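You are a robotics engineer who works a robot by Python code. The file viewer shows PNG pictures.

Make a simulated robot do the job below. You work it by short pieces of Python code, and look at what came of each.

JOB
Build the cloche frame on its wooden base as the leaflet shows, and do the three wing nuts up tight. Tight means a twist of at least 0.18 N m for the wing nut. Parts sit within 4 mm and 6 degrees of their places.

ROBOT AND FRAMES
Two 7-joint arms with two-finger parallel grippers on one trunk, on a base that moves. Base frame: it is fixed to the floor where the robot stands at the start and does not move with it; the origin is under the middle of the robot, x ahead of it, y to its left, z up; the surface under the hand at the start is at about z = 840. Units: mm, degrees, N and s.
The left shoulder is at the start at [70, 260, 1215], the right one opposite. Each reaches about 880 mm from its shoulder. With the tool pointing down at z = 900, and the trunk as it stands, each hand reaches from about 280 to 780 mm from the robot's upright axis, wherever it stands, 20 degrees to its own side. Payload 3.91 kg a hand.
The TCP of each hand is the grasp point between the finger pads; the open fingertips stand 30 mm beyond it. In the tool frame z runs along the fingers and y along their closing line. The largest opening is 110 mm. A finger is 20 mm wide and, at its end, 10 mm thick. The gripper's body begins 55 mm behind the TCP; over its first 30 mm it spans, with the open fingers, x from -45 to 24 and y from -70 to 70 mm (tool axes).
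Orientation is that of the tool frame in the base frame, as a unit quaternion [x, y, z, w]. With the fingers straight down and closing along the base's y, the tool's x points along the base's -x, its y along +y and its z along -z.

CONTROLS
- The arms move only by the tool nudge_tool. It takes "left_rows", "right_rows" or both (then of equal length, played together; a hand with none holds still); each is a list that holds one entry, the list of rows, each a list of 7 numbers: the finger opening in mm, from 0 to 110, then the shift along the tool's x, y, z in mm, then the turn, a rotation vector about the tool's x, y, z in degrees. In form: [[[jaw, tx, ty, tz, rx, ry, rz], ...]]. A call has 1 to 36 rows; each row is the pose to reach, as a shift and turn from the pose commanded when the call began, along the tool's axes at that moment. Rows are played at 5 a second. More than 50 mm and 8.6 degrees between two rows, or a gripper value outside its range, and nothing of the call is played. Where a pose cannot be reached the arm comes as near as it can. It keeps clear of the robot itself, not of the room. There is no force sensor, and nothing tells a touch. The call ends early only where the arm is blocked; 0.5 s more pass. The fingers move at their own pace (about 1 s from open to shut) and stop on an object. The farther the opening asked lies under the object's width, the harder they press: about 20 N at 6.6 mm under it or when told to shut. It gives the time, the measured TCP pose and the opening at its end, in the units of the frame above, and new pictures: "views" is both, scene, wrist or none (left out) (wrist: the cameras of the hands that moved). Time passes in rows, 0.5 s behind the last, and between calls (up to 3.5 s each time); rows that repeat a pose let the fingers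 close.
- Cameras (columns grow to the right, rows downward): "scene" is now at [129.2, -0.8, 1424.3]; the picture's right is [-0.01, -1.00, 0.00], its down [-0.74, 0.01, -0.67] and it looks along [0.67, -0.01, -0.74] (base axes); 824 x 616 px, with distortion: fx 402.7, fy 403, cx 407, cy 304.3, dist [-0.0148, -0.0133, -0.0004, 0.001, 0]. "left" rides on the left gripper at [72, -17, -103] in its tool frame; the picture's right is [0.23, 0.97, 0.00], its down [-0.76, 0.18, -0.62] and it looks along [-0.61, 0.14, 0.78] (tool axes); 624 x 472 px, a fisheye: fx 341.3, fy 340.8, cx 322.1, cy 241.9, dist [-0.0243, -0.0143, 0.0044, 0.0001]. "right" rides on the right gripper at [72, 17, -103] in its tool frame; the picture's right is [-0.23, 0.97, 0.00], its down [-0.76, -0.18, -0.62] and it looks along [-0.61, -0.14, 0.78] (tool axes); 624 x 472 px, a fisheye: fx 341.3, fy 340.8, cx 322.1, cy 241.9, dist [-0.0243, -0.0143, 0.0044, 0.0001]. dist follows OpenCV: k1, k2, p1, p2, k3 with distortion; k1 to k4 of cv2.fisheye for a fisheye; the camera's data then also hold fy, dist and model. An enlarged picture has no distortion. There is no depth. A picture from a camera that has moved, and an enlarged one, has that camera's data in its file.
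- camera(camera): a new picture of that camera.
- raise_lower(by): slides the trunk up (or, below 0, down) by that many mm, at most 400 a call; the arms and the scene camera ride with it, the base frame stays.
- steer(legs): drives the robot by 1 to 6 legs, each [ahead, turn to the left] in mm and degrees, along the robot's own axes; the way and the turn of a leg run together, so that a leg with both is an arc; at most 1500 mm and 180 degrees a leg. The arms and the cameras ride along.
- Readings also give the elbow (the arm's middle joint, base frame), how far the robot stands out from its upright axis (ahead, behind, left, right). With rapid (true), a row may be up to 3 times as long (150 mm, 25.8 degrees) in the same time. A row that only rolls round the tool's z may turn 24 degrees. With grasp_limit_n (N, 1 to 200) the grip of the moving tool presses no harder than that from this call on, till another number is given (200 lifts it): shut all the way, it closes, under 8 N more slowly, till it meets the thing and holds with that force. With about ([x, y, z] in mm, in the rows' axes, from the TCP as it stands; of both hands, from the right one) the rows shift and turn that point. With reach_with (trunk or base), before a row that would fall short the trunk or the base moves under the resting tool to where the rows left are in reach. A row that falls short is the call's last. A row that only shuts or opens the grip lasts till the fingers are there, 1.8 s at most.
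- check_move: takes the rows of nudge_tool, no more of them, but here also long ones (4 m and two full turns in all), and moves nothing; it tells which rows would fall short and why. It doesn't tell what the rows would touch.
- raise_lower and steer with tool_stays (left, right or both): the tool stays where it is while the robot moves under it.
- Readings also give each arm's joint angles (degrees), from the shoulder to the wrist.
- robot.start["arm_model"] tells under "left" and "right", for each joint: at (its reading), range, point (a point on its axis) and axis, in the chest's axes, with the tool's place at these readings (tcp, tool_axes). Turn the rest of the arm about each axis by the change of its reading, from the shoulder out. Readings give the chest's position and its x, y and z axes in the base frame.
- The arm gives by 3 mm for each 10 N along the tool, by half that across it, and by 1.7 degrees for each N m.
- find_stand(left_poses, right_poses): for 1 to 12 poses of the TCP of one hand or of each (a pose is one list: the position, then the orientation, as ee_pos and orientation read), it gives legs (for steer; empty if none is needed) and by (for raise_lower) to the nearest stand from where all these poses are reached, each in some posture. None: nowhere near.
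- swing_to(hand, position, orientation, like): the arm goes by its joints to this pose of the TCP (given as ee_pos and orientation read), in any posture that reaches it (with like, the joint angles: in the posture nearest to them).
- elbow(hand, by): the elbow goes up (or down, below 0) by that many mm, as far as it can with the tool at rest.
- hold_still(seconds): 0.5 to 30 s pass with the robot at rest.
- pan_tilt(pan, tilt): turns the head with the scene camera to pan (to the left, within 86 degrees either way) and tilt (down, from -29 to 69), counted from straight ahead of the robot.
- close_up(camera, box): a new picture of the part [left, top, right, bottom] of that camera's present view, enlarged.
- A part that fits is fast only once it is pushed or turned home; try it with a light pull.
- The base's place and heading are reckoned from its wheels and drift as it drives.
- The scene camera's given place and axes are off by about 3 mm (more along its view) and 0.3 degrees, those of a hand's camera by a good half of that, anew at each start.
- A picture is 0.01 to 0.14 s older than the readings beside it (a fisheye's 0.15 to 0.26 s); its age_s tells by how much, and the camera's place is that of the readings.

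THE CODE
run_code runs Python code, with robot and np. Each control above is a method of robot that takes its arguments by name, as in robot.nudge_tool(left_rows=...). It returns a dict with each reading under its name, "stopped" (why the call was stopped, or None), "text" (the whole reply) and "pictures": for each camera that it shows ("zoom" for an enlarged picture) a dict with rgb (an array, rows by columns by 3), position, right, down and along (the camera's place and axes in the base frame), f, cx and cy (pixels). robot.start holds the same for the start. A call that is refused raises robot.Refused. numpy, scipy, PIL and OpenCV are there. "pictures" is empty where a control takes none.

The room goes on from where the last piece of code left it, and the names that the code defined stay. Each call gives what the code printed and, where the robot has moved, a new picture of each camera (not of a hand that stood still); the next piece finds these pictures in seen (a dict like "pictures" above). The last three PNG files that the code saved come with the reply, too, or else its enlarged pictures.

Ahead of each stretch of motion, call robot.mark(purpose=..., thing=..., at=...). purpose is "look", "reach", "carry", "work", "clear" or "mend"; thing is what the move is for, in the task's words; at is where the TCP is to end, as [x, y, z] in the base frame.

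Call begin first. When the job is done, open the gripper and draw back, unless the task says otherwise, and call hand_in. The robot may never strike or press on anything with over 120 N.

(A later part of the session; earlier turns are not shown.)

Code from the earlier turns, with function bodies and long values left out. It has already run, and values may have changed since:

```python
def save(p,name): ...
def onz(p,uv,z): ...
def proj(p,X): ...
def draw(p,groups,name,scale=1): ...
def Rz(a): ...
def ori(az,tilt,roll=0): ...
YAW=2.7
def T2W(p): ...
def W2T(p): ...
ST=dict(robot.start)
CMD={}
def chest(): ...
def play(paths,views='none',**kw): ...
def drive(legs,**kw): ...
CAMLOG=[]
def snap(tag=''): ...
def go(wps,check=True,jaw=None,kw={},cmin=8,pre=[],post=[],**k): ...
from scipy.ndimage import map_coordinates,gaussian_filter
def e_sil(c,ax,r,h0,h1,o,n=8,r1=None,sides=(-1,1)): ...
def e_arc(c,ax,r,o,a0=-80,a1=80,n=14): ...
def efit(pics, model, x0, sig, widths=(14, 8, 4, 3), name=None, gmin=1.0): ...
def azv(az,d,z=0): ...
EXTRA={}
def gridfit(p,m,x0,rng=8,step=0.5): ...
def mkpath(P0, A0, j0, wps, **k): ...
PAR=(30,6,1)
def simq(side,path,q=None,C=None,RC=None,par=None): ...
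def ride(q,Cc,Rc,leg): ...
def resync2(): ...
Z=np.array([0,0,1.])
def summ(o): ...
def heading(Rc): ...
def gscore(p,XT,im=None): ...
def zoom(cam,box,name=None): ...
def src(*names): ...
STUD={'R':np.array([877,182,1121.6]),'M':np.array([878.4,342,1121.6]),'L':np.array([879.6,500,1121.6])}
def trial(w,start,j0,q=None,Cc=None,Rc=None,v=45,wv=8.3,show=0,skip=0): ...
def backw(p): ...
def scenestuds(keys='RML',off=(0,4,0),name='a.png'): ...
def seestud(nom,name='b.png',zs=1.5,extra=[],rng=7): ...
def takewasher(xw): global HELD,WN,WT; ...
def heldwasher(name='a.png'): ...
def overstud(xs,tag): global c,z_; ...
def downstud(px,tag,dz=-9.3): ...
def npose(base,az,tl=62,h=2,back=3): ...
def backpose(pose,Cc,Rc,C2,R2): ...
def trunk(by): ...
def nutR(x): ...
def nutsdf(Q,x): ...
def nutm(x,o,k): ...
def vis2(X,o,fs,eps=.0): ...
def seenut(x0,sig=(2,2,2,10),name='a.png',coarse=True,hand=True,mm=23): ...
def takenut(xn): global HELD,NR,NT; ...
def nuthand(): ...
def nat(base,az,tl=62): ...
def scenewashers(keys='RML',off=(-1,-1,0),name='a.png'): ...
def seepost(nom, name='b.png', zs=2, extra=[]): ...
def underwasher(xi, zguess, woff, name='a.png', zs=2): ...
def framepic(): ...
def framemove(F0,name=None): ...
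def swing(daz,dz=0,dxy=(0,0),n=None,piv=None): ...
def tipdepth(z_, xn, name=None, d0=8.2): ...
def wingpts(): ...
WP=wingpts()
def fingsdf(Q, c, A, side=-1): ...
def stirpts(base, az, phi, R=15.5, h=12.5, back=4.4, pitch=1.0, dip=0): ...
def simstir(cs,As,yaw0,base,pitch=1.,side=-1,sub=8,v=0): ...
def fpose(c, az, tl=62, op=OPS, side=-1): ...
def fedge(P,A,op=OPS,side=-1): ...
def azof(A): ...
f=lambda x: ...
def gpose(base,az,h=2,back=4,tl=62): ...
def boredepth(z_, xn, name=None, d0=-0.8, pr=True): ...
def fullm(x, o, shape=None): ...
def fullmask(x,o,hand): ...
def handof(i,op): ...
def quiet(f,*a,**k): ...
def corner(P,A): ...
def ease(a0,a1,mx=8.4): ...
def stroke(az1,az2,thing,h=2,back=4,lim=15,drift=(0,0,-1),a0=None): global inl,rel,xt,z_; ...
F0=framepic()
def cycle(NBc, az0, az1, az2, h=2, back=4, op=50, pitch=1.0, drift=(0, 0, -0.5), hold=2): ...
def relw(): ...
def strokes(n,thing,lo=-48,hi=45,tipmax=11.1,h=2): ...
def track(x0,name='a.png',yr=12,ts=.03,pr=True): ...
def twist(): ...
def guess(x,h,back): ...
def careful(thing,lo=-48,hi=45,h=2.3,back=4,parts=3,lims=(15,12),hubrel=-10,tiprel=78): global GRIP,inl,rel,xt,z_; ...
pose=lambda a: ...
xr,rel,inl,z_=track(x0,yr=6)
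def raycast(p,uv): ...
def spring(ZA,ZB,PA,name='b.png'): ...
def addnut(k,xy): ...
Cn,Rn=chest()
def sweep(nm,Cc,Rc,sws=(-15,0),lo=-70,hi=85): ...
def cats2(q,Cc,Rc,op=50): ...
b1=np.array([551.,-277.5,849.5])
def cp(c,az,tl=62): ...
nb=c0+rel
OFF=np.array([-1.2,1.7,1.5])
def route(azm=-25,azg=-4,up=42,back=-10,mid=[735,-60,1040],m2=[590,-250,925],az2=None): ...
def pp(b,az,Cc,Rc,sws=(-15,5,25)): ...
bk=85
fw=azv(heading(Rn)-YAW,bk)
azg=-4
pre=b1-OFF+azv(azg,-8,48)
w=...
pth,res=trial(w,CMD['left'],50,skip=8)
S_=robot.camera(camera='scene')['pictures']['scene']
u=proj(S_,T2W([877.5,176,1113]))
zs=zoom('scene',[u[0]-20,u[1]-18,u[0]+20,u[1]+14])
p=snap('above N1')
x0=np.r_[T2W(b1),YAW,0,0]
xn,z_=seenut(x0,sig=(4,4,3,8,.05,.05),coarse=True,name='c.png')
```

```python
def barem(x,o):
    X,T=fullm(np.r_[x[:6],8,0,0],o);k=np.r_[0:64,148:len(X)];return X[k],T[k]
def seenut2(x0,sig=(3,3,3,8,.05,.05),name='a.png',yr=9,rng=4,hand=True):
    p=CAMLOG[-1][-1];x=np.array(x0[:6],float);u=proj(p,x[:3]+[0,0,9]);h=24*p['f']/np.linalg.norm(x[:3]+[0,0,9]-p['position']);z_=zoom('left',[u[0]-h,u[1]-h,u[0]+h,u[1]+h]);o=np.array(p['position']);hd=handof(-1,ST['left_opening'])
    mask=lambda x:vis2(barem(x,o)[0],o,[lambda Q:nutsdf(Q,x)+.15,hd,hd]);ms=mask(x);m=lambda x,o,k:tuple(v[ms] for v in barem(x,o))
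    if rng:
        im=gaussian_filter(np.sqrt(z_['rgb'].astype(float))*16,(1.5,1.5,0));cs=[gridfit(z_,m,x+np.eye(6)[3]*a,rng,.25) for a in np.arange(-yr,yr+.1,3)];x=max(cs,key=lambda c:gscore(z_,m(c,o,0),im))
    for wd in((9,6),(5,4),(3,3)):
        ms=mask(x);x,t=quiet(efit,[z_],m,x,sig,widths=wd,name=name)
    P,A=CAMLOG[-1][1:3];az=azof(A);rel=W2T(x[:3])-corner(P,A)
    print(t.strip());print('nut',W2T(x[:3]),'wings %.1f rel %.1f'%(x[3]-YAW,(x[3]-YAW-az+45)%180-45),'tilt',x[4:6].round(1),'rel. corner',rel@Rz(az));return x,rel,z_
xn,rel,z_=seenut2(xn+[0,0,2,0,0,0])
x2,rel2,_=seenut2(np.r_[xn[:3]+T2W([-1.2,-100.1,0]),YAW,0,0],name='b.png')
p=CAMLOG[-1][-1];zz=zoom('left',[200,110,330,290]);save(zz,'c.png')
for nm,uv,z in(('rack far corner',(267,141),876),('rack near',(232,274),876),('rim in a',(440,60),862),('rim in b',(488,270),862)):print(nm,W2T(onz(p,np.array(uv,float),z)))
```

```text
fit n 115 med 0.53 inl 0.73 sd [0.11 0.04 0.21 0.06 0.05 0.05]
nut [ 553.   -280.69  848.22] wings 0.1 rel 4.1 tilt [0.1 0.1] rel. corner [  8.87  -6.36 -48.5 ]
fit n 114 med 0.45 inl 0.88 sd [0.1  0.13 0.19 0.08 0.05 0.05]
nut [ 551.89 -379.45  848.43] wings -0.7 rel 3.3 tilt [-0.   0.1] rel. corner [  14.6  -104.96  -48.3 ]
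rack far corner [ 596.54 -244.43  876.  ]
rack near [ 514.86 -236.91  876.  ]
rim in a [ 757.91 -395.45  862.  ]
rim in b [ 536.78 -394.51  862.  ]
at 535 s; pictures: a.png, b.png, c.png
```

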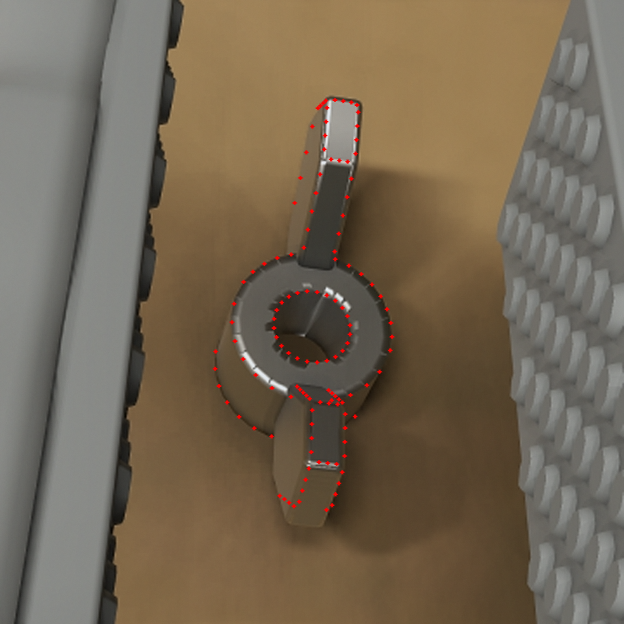

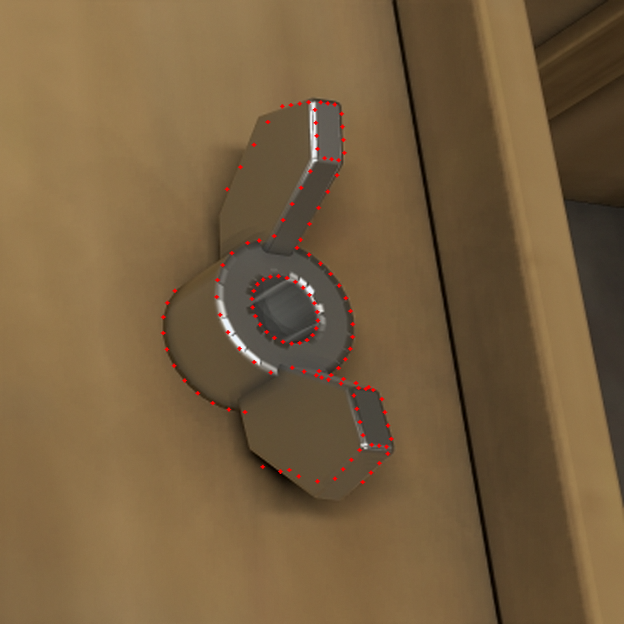

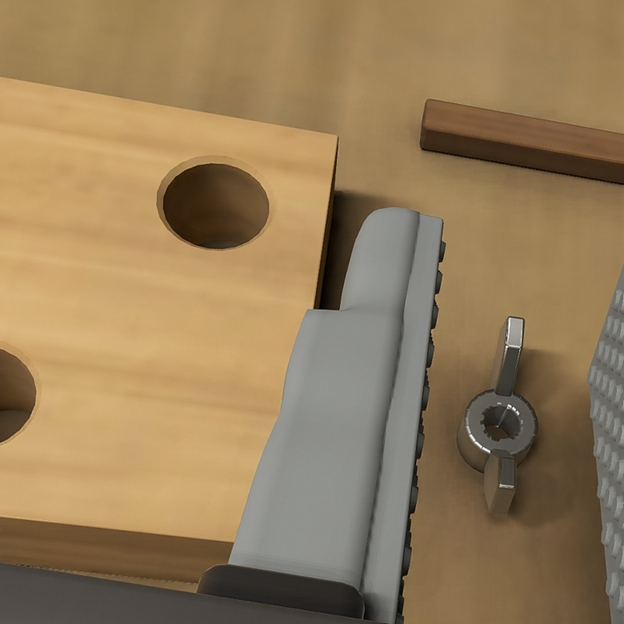

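```python
Pc,Ac=CMD['left'];c0=corner(Pc,Ac);az=azof(Ac);nbc=c0+rel+[0,0,.7];azg=az+1.5;print(az,nbc)
w=[(*gpose(nbc+azv(azg,-3,22),azg,2.8,4),24),(*gpose(nbc+[0,0,3],azg,2.8,4),24,.7),(*gpose(nbc,azg,2.8,4),24,.15)]
r=go(w,v=14,w=6,blend=6,cmin=-3)
p=snap('at N1');save(p,'c.png');xn,rel,z_=seenut2(xn)
```

```text
-3.4999999999999964 [ 553.38 -281.73  848.2 ]
8 rows; sim end [  37.  -12. -103.   40.   43.  -64. -105.] sw-40 min (3.7, 'fing', 'rack') every row is in reach
t 536.3 left tipT [ 561.35 -280.85  862.34] err [-2.25  0.46  2.25] [0.0, -0.26, -0.7] open 23.7 q [37.1, -11.8, -102.5, 40.6, 43.7, -63.5, -106.5] sw -41 clr (3.9, 'fing', 'rack') cz 1407.5 stopped None
cam-cmd [-1.57  1.78  1.26] [ 0.07 -0.14 -0.78] cam-meas [ 0.68  1.32 -0.99] [ 0.07  0.12 -0.08]
fit n 112 med 0.43 inl 0.79 sd [0.08 0.02 0.14 0.05 0.05 0.04]
nut [ 551.4  -279.35  848.85] wings -0.0 rel 2.7 tilt [0.2 0.1] rel. corner [-4.48  0.79 -3.44]
at 536 s; pictures: scene, left, c.png, a.png
```

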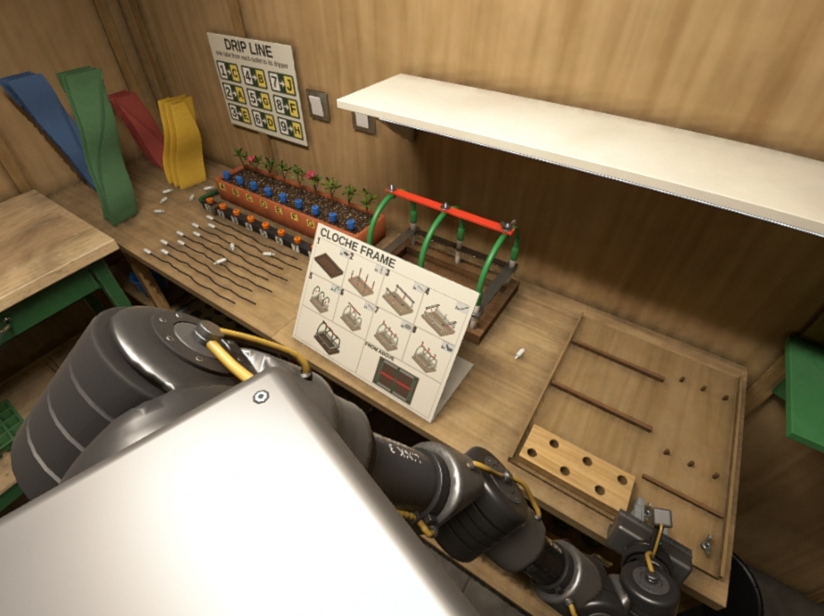

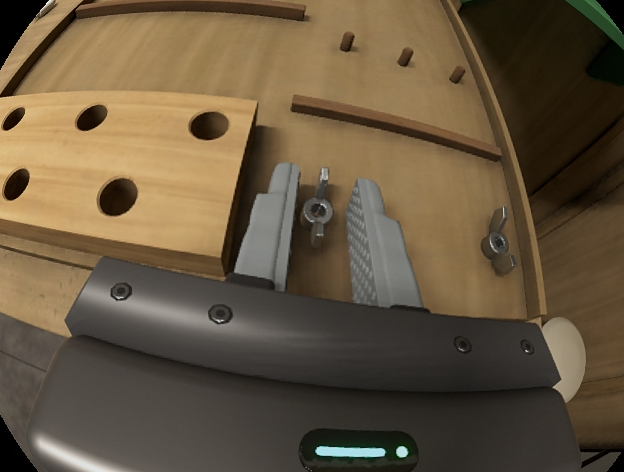

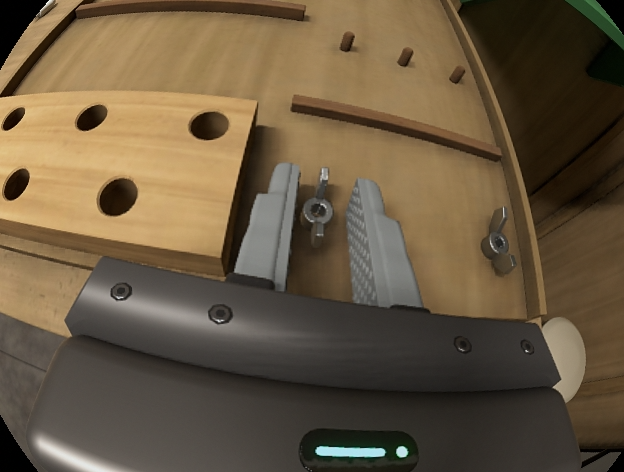

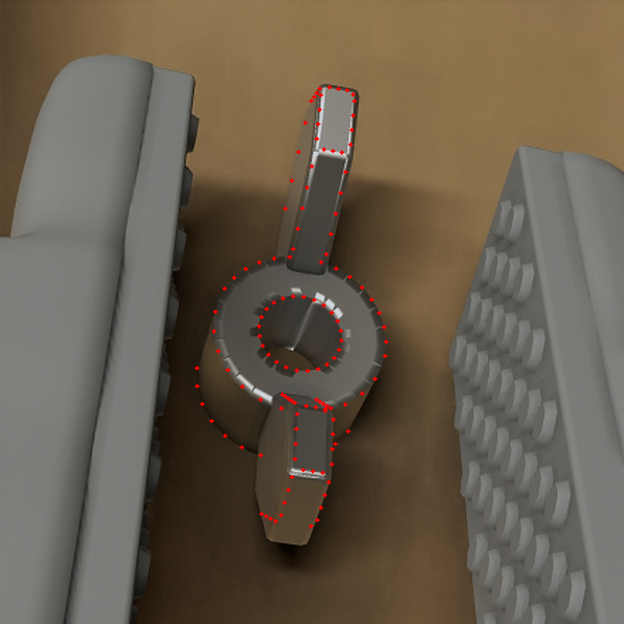

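```python
Pc,Ac=CMD['left'];Pg=Pc+T2W(Rz(azof(Ac))@[-1.1,.8,-.8])
rows=[(24,Pg,Ac),(0,Pg,Ac),(0,Pg,Ac),(0,Pg,Ac)]
r=play({'left':rows},grasp_limit_n=20)
p=snap('N1 gripped');xn,rel,z_=seenut2(xn,sig=(2,2,2,8,2,2))
if 11<ST['left_opening']<15:
    robot.mark(purpose='carry',thing='second wing nut',at=list(map(float,gpose(np.r_[STUD['M'][:2],1113.5],55)[0])))
    r=play({'left':[(0,Pg+[0,0,d],Ac) for d in(3,12,27,42,50,52)]})
    p=snap('N1 lifted');save(p,'c.png');x0=xn.copy();x0[2]+=52;xn,rel,z_=seenut2(x0,sig=(2,2,2,8,3,3),name='b.png');takenut(xn)
```

```text
t 537.5 left tipT [ 560.92 -279.24  860.94] err [-1.61  1.04  1.65] [0.02, -0.26, -0.29] open 13.0 q [37.0, -11.9, -102.6, 40.4, 44.0, -63.9, -106.5] sw -41 clr (7.7, 'fing', 'rack') cz 1407.5 stopped None
cam-cmd [-2.49  1.75  0.85] [ 0.06 -0.23 -0.14] cam-meas [-0.88  0.71 -0.79] [0.04 0.03 0.14]
fit n 83 med 0.42 inl 0.77 sd [0.15 0.05 0.21 0.06 0.13 0.13]
nut [ 549.6  -279.01  848.22] wings 0.2 rel 2.3 tilt [ 0.4 -0.5] rel. corner [-4.32  0.14 -2.91]
t 539.1 left tipT [ 560.64 -279.54  912.32] err [-1.83  0.65  1.15] [0.06, -0.01, -0.13] open 13.0 q [42.5, -7.8, -106.1, 55.3, 52.5, -74.9, -114.9] sw -32 clr (32.4, 'fing', 'rack') cz 1407.5 stopped None
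cam-cmd [-2.21  1.48  1.18] [ 0.01 -0.15 -0.3 ] cam-meas [-0.39  0.83  0.03] [-0.05 -0.14 -0.17]
fit n 84 med 0.39 inl 0.79 sd [0.13 0.05 0.19 0.06 0.14 0.13]
nut [ 549.49 -279.36  900.97] wings -0.0 rel 2.3 tilt [ 0.2 -0.1] rel. corner [-4.66  0.11 -2.46]
at 539 s; pictures: scene, left, a.png, c.png, b.png
```

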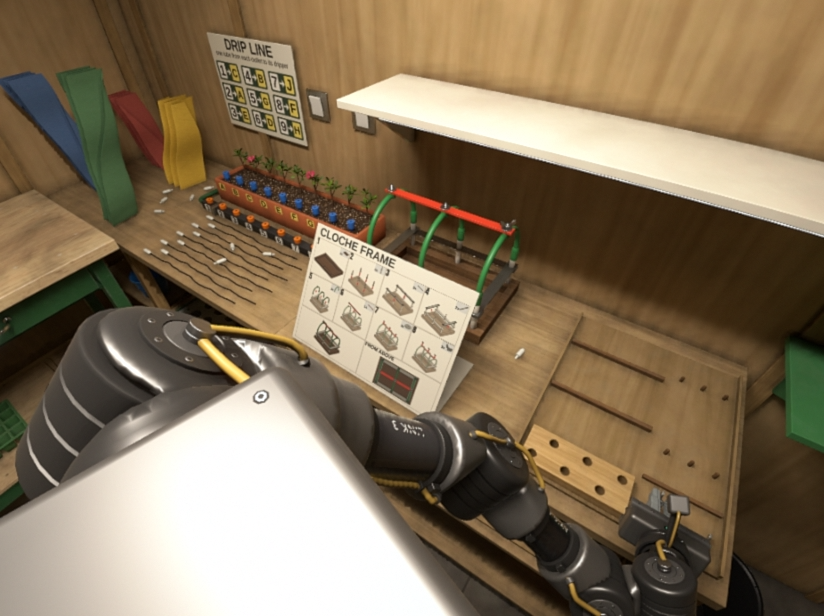

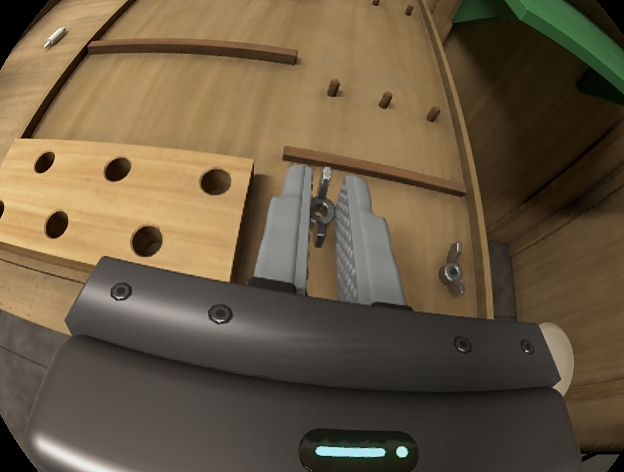

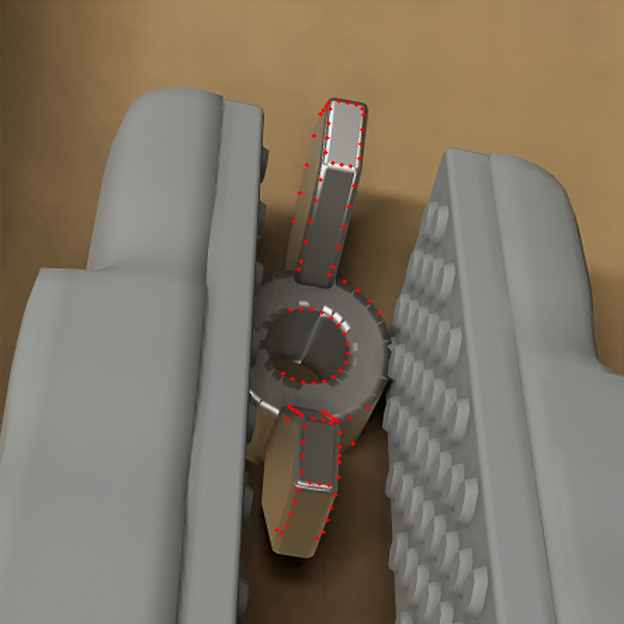

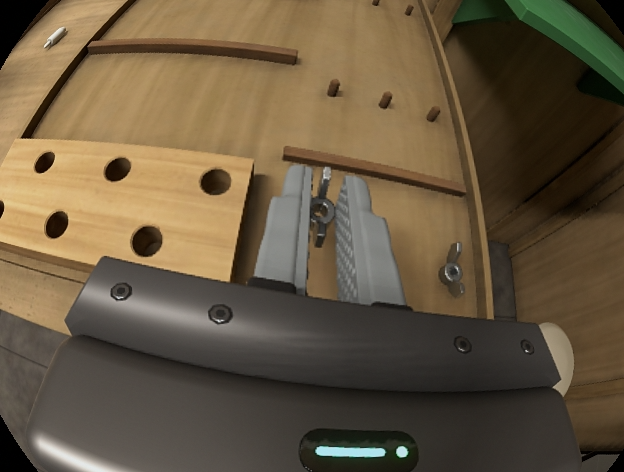

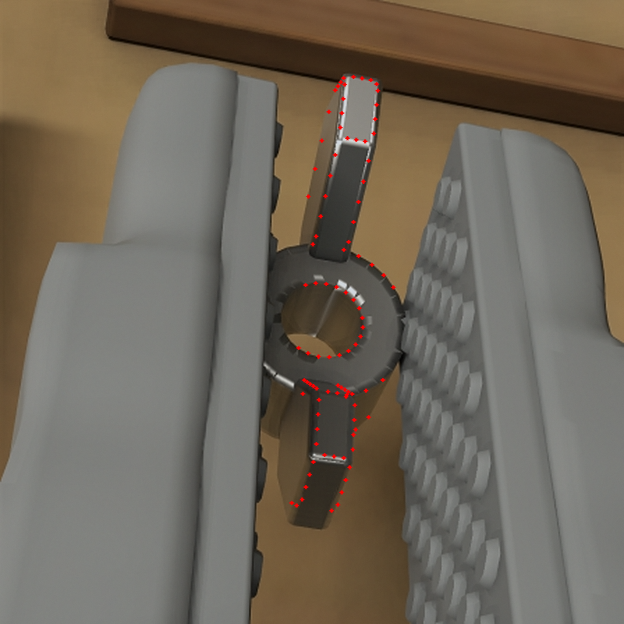

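```python
GRIPW=14
Cc,Rc=chest();q=np.array(ST['left_joint angles']);C2_,R2b,st_,m=ride(q,Cc,Rc,[bk+5,0]);print(m,corner(*st_))
azM=58;Mb=np.array([880.5,335.5,1125.])
def carry(b,azM,pre=42):
    return [(*nat([745,-70,1045],-12),0),(*nat([812,110,1126],2),0),(*nat(b+azv(azM,-pre-22)+[-4,-12,0],azM-10),0),(*nat(b+azv(azM,-pre-3),azM),0),(*nat(b+azv(azM,-pre),azM),0,.15)]
pth,res=trial(carry(Mb-OFF*0,azM),st_,0,q=q,Cc=C2_,Rc=R2b,show=2)
```

```text
(32.8, 'fing', 'rack') [ 640.57 -306.77  904.1 ]
   21 1cam/lamp e0 j2:17 dq14 sw-22 [ 48.  48. -43.  78. -18. -95. -76.]
   21 1cam/lamp e0 j2:17 dq14 sw-21 [ 49.  47. -41.  77. -27. -95. -69.]
[ 650. -296.  919.] [  44.   -6. -107.   59.   55.  -76. -117.] -30 (49.0, 'body', 'rack')
[ 677. -238.  955.] [  49.    6. -110.   77.   63.  -79. -124.] -18 (81.0, 'body', 'rack')
[ 709. -169.  997.] [  54.   20. -110.   93.   62.  -78. -126.] -10 (94.7, 'elb', 'leaf')
[ 741. -100. 1039.] [  52.   35.  -95.  105.   42.  -71. -122.] -10 (98.6, 'fore', 'leaf')
[ 771.  -26. 1077.] [  48.   47.  -78.  110.   18.  -69. -110.] -11 (81.1, 'body', 'leaf')
[ 800.   52. 1112.] [ 44.  54. -61. 111.  -6. -68. -95.] -11 (55.9, 'body', 'leaf')
[ 825.  126. 1137.] [ 42.  57. -50. 109. -23. -68. -82.] -12 (42.6, 'fing', 'nutR')
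[ 835.  185. 1137.] [ 41.  54. -43. 103. -31. -80. -74.] -16 (18.2, 'fing', 'nutR')
[ 844.  243. 1136.] [ 41.  51. -38.  95. -32. -89. -71.] -21 (23.9, 'cam', 'shelf')
[ 858.  296. 1136.] [ 46.  48. -40.  81. -28. -95. -70.] -22 (5.4, 'cam', 'lamp')
[ 863.  308. 1136.] [ 49.  47. -41.  77. -27. -95. -69.] -22 (1.8, 'cam', 'lamp')
at 539 s; pictures: none, as the robot has not moved
```

```python
r=drive([[bk+5,0]]);quiet(snap,'after drive');resync2()
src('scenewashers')
S_=robot.camera(camera='scene')['pictures']['scene']
def scenestuds(S_,names='ML',nm='a.png'):
    out={}
    for k in names:
        c=T2W(STUD[k]-[0,0,12]);u=proj(S_,c);zs=zoom('scene',[u[0]-14,u[1]-14,u[0]+14,u[1]+10]);o=np.array(zs['position'])
        m=lambda x,o,k:e_arc(x[:3],Z,12.22,o,-150,150,40);x=gridfit(zs,m,c,10,.4);x,_=quiet(efit,[zs],m,x,[3,3,.01],widths=(6,4,3),name=k+nm);out[k]=W2T(x)
    return out
print(scenestuds(S_))
for k in'ML':
    pass
```

```text
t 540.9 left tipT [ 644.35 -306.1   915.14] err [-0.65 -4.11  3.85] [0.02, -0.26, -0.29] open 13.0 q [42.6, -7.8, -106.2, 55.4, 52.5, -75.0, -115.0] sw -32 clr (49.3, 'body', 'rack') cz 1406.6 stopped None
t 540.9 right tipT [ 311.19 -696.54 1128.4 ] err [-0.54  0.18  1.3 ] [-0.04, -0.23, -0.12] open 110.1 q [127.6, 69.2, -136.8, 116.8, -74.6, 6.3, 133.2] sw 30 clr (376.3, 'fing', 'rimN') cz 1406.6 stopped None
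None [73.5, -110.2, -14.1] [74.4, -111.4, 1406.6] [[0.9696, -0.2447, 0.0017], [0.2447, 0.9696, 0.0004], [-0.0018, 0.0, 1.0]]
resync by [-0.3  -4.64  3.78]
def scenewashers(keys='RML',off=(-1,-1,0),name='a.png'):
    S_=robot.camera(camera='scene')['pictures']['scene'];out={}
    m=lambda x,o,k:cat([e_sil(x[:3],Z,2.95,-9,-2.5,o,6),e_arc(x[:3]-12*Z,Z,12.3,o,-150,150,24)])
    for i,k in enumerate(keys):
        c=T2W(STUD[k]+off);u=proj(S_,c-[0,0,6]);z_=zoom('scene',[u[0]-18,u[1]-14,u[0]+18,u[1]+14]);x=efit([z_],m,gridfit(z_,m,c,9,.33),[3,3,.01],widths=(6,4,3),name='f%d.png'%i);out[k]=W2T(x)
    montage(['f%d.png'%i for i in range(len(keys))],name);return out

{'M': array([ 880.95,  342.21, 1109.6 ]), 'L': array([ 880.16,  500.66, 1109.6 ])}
at 541 s; pictures: scene, right, left, Ma.png, La.png
```

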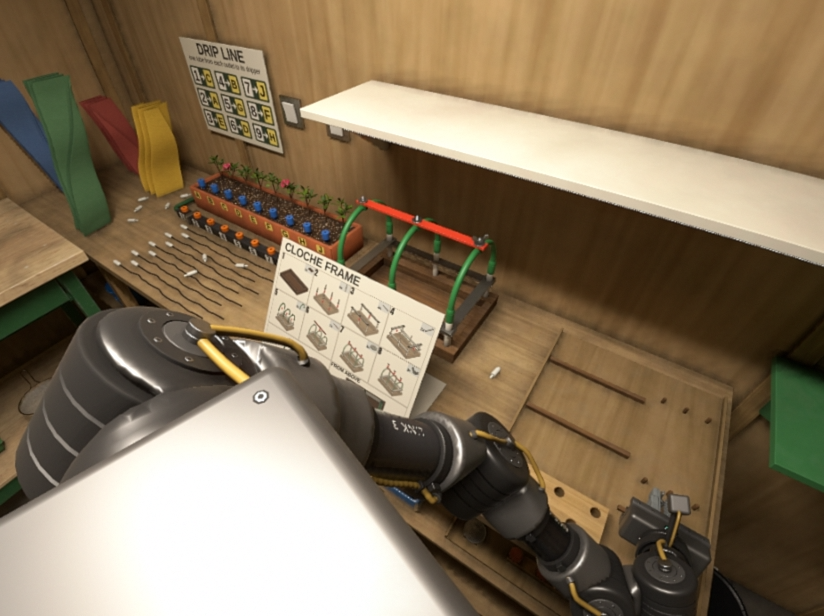

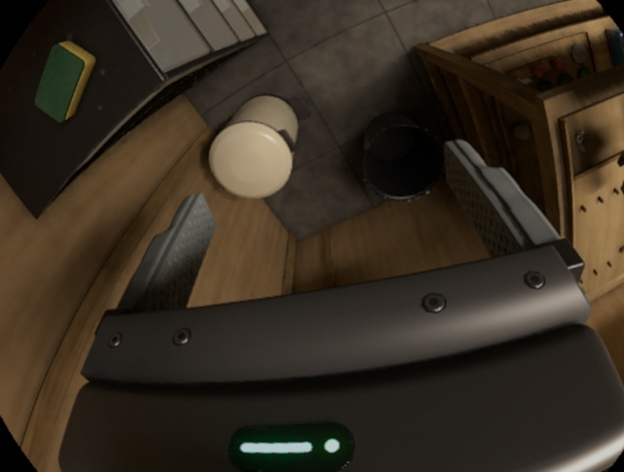

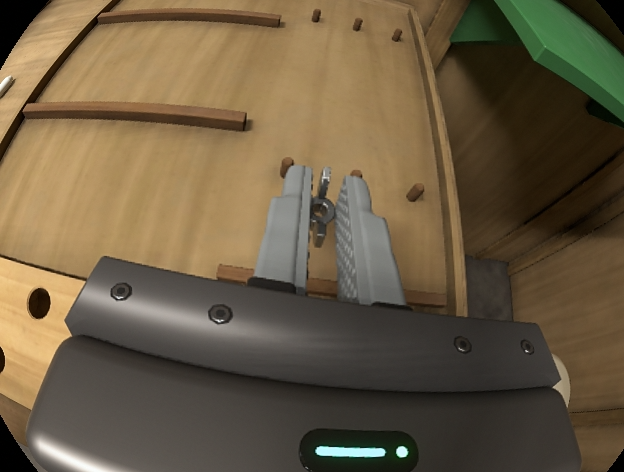

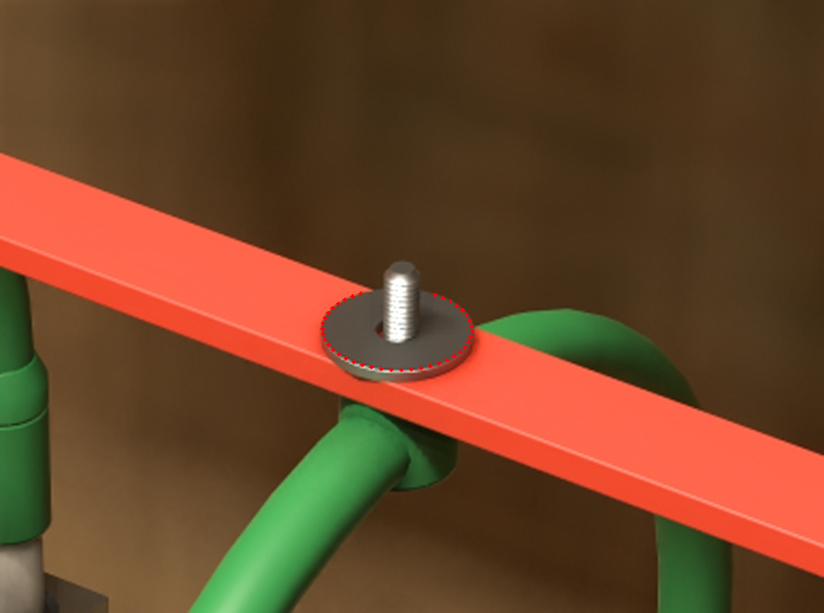

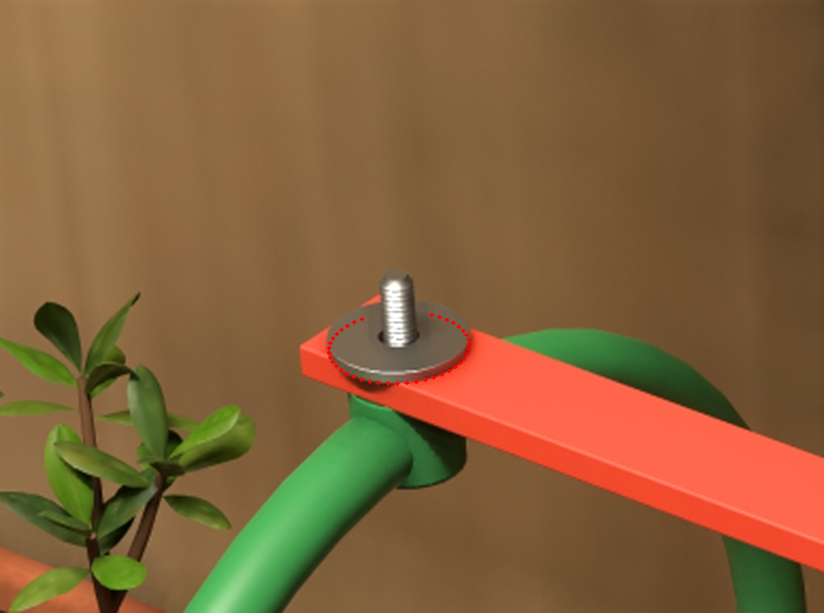

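```python
Mb=np.array([881.5,335.5,1124.]);w=carry(Mb,azM)
pth,res=trial(w,CMD['left'],0)
r=go(w,v=45,w=8.3,blend=15,cmin=1)
p=snap('before M');save(p,'c.png')
xi=nuthand();xn,rel,z_=seenut2(xi,sig=(1,1,1,4,2,2),rng=0)
st=seepost([881.5,336,1121.6],extra=[lambda Q:nutsdf(Q,xn)])
```

```text
21 2cam/lamp e0 j2:17 dq14 sw-22 [ 48.  47. -44.  77. -16. -95. -78.]
   21 2cam/lamp e0 j2:17 dq14 sw-21 [ 49.  47. -42.  77. -25. -95. -71.]
21 rows; sim end [ 48.  47. -44.  77. -16. -95. -78.] sw-22 min (2.8, 'cam', 'lamp') every row is in reach
t 545.4 left tipT [ 867.3   309.2  1134.06] err [ 3.27 -0.38 -1.3 ] [-0.06, 0.15, 0.14] open 13.0 q [48.5, 47.2, -43.6, 76.8, -17.2, -94.5, -76.9] sw -22 clr (3.8, 'cam', 'lamp') cz 1406.3 stopped None
cam-cmd [ 3.07 -0.72 -1.24] [-0.01  0.03  0.04] cam-meas [-0.2  -0.34  0.06] [ 0.06 -0.12 -0.11]
fit n 82 med 0.35 inl 0.82 sd [0.1  0.1  0.19 0.06 0.15 0.15]
nut [ 862.55  299.33 1122.55] wings 60.0 rel 2.0 tilt [ 0.5 -0.8] rel. corner [-4.39 -0.03 -2.65]
  fit n 55 med 0.52 inl 0.67 sd [0.11 0.14 0.21 0.03 0.03]
  fit n 56 med 0.47 inl 0.80 sd [0.14 0.17 0.26 0.04 0.04]
stud tip [ 883.18  335.5  1123.78] [0.29 0.91]
at 545 s; pictures: scene, left, c.png, a.png, b.png
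```

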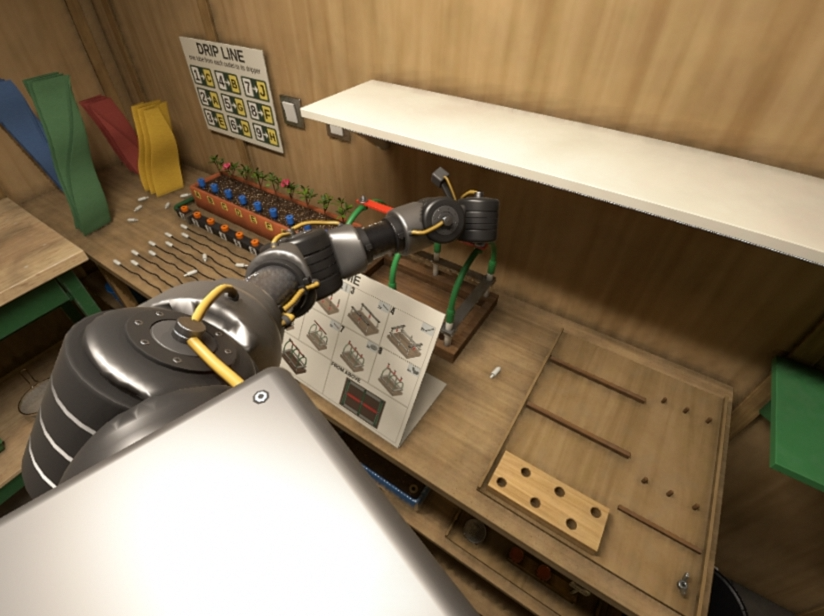

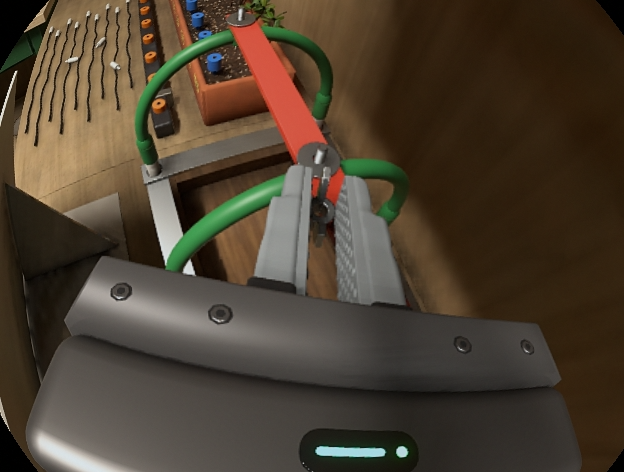

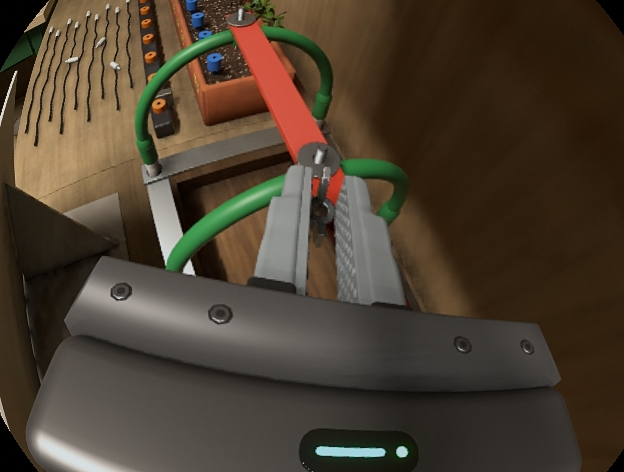

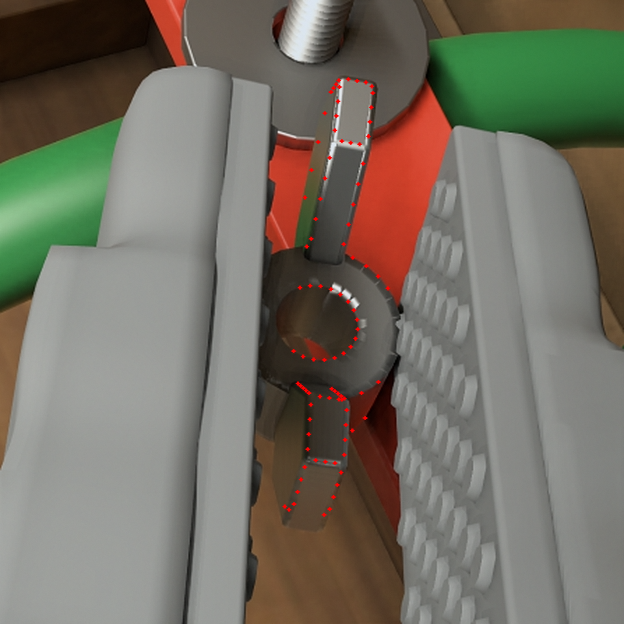

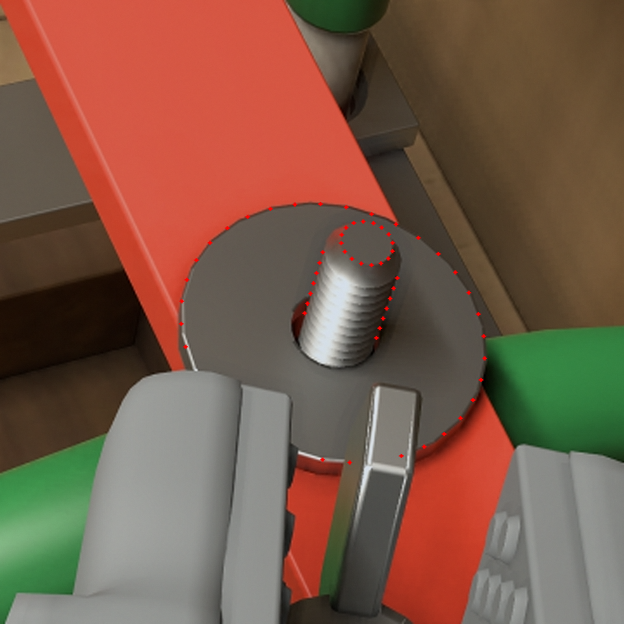

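```python
takenut(xn);WOFF=np.array([.29,.91]);p=CAMLOG[-1][-1];o=np.array(p['position']);PREV=(len(CAMLOG)-1,st.copy());ZA=[p]
s2=o+(st-o)*(1123.0-o[2])/(st[2]-o[2]);d=W2T(s2-xn[:3]);d[2]+=2.8;print(W2T(s2),d)
Pc,Ac=CMD['left'];w=[(Pc+T2W(d*[.45,.45,1]),Ac,0),(Pc+T2W(d*[.96,.96,1]),Ac,0),(Pc+T2W(d),Ac,0,.12)]
r=go(w,v=12,w=5,blend=5,cmin=-1.5)
p=snap('over M');save(p,'c.png')
xi=nuthand();xn,rel,z_=seenut2(xi,sig=(1,1,1,4,2,2),rng=0)
st2=underwasher(xn,1111,WOFF,name='b.png',zs=.3)
```

```text
[ 883.61  336.01 1123.  ] [21.06 36.67  3.25]
7 rows; sim end [ 51.  49. -45.  71. -17. -88. -78.] sw-20 min (-0.4, 'cam', 'lamp') every row is in reach
t 546.8 left tipT [ 887.78  345.97 1135.97] err [ 2.67 -0.28 -2.65] [-0.01, 0.18, 0.06] open 13.0 q [51.5, 48.6, -45.5, 69.5, -17.5, -87.3, -77.7] sw -20 clr (1.7, 'cam', 'lamp') cz 1406.3 stopped None
cam-cmd [ 1.74 -0.17 -2.92] [-0.03  0.18 -0.02] cam-meas [-0.92  0.11 -0.26] [-0.02 -0.   -0.07]
fit n 92 med 0.43 inl 0.77 sd [0.1  0.09 0.17 0.06 0.12 0.16]
nut [ 881.99  336.36 1124.35] wings 60.2 rel 2.2 tilt [0.  0.1] rel. corner [-4.67  0.09 -2.39]
  fit n 12 med 0.31 inl 0.92 sd [0.13 0.09 0.3 ]
  fit n 12 med 0.21 inl 1.00 sd [0.13 0.09 0.3 ]
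stud tip [ 881.44  335.29 1123.  ] stud - nut base [-0.56 -1.08 -1.35]
at 547 s; pictures: scene, left, c.png, a.png, b.png
```

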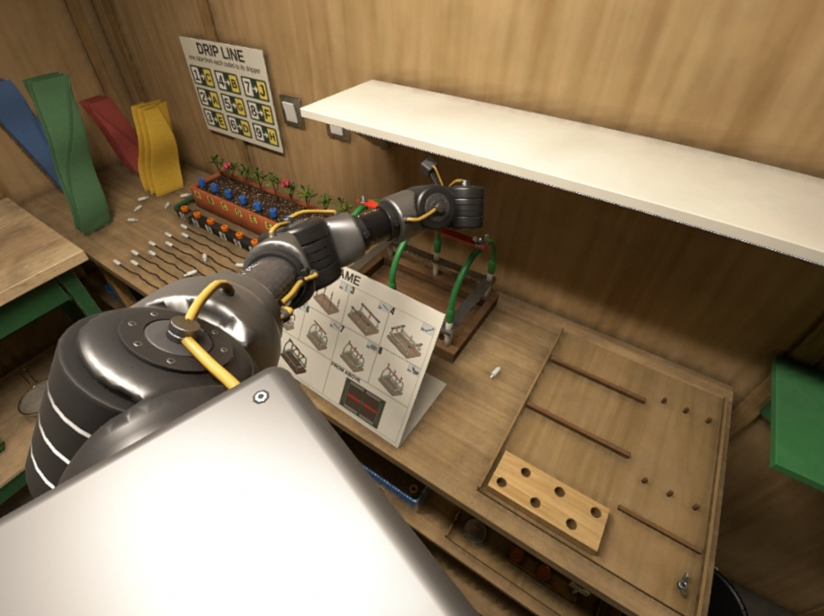

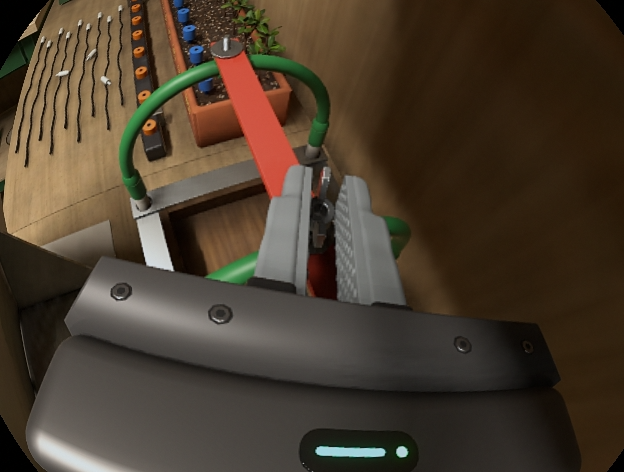

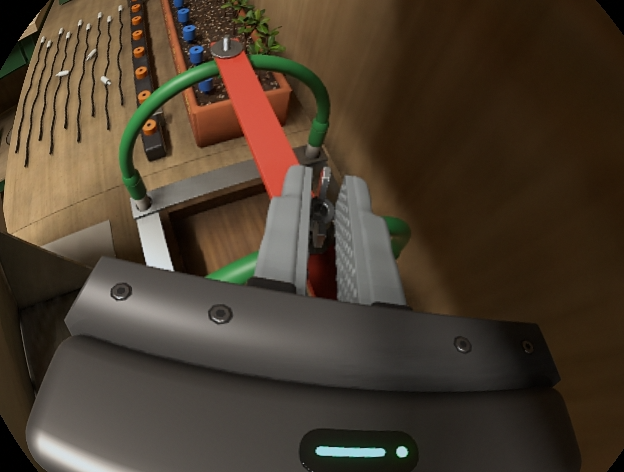

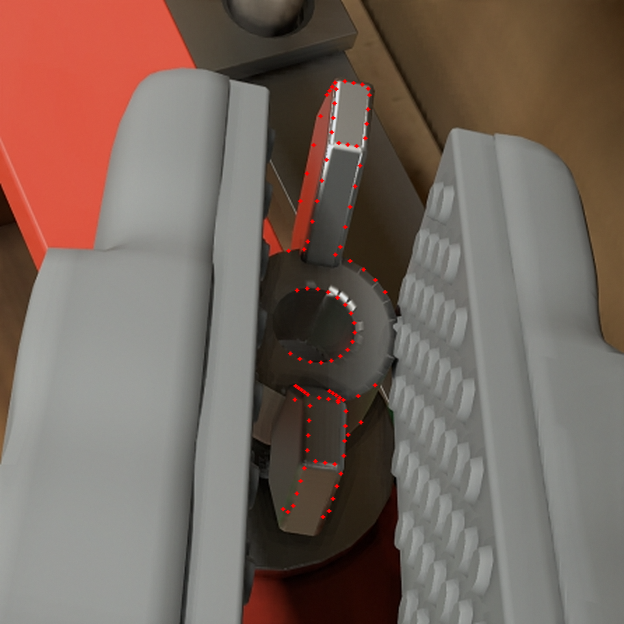

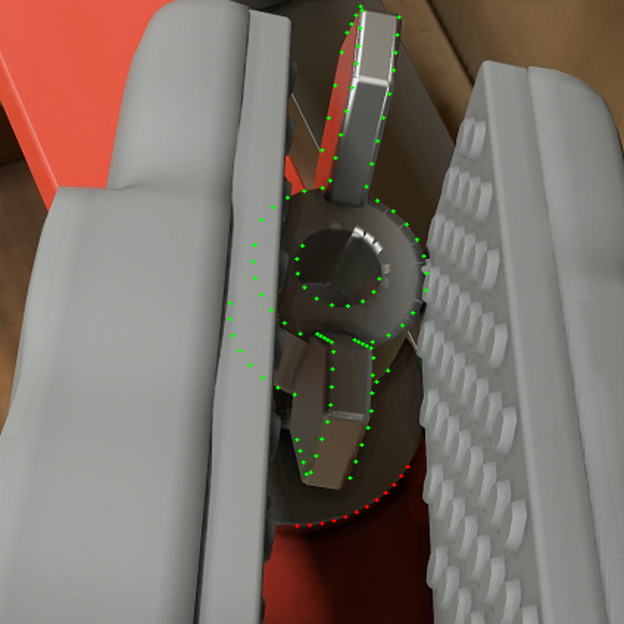

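```python
def bright(x,name='a.png',mm=16,dz=-4,marks=None,n=4):
    p=CAMLOG[-1][-1];c=x[:3]+[0,0,dz];u=proj(p,c);h=mm*p['f']/np.linalg.norm(c-p['position']);L=[zoom('left',[u[0]-h,u[1]-h,u[0]+h,u[1]+h]) for _ in range(n)];z=dict(L[0])
    a=np.mean([l['rgb'].astype(float) for l in L],0);z['rgb']=(np.clip((a/95.)**.75,0,1)*255).astype(np.uint8)
    if marks is None:save(z,name)
    else:draw(z,marks,name)
    return z
zb=bright(xn,'a.png');o=np.array(zb['position'])
def studmarks(s,woff):
    return [np.vstack([e_arc(s,Z,1.97,o,-180,170,18)[0],e_sil(s,Z,2.95,-12,-2,o,8)[0],e_arc(s-12*Z,Z,2.95,o,-90,90,9)[0]]),np.vstack([e_arc(s-12*Z+np.r_[woff,0],Z,12.22,o,-120,120,30)[0],e_arc(s-14*Z+np.r_[woff,0],Z,12.22,o,-60,60,10)[0],e_arc(s-12*Z+np.r_[woff,0],Z,3.6,o,-90,90,10)[0]])]
draw(zb,studmarks(st2,WOFF),'b.png')
```

```text
at 547 s; pictures: a.png, b.png
```

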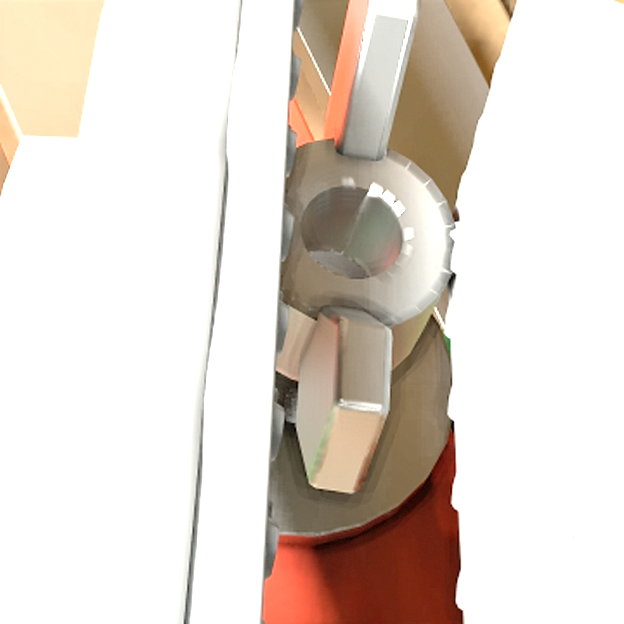

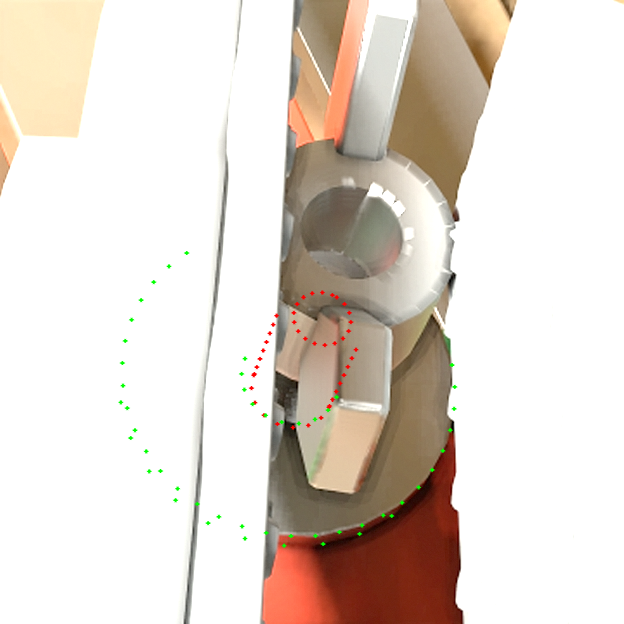

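```python
takenut(xn);Pc,Ac=CMD['left'];dd=T2W(Rz(58)@[-.6,-.2,0])
rows=[(0,Pc+dd*min(1,k)+[0,0,-z],Ac) for k,z in((.7,.5),(1,1.6),(1,3),(1,4.4),(1,5.6),(1,6))]
r=play({'left':rows})
p=snap('on M');xi=nuthand();xn,rel,z_=seenut2(xi,sig=(1,1,1,4,3,3),rng=0)
st2=underwasher(xn,1110,WOFF,name='c.png',zs=.3);zb=bright(xn,'b.png')
```

```text
t 548.1 left tipT [ 887.8   344.37 1130.57] err [ 2.84 -1.27 -2.05] [-0.01, 0.18, 0.06] open 13.0 q [51.4, 48.4, -46.2, 69.0, -17.2, -86.9, -77.3] sw -19 clr (1.4, 'held', 'hoopM') cz 1406.3 stopped None
cam-cmd [ 3.23 -0.34 -0.94] [-0.06  0.17  0.04] cam-meas [0.39 0.92 1.12] [-0.05 -0.01 -0.02]
fit n 91 med 0.41 inl 0.78 sd [0.1  0.09 0.18 0.06 0.12 0.15]
nut [ 883.33  335.69 1120.21] wings 60.3 rel 2.3 tilt [0. 0.] rel. corner [-4.56  0.15 -2.5 ]
  fit n 11 med 0.46 inl 1.00 sd [0.13 0.09 0.3 ]
  fit n 11 med 0.42 inl 1.00 sd [0.14 0.09 0.3 ]
stud tip [ 882.93  334.76 1122.02] stud - nut base [-0.4  -0.94  1.81]
at 548 s; pictures: scene, left, a.png, c.png, b.png
```

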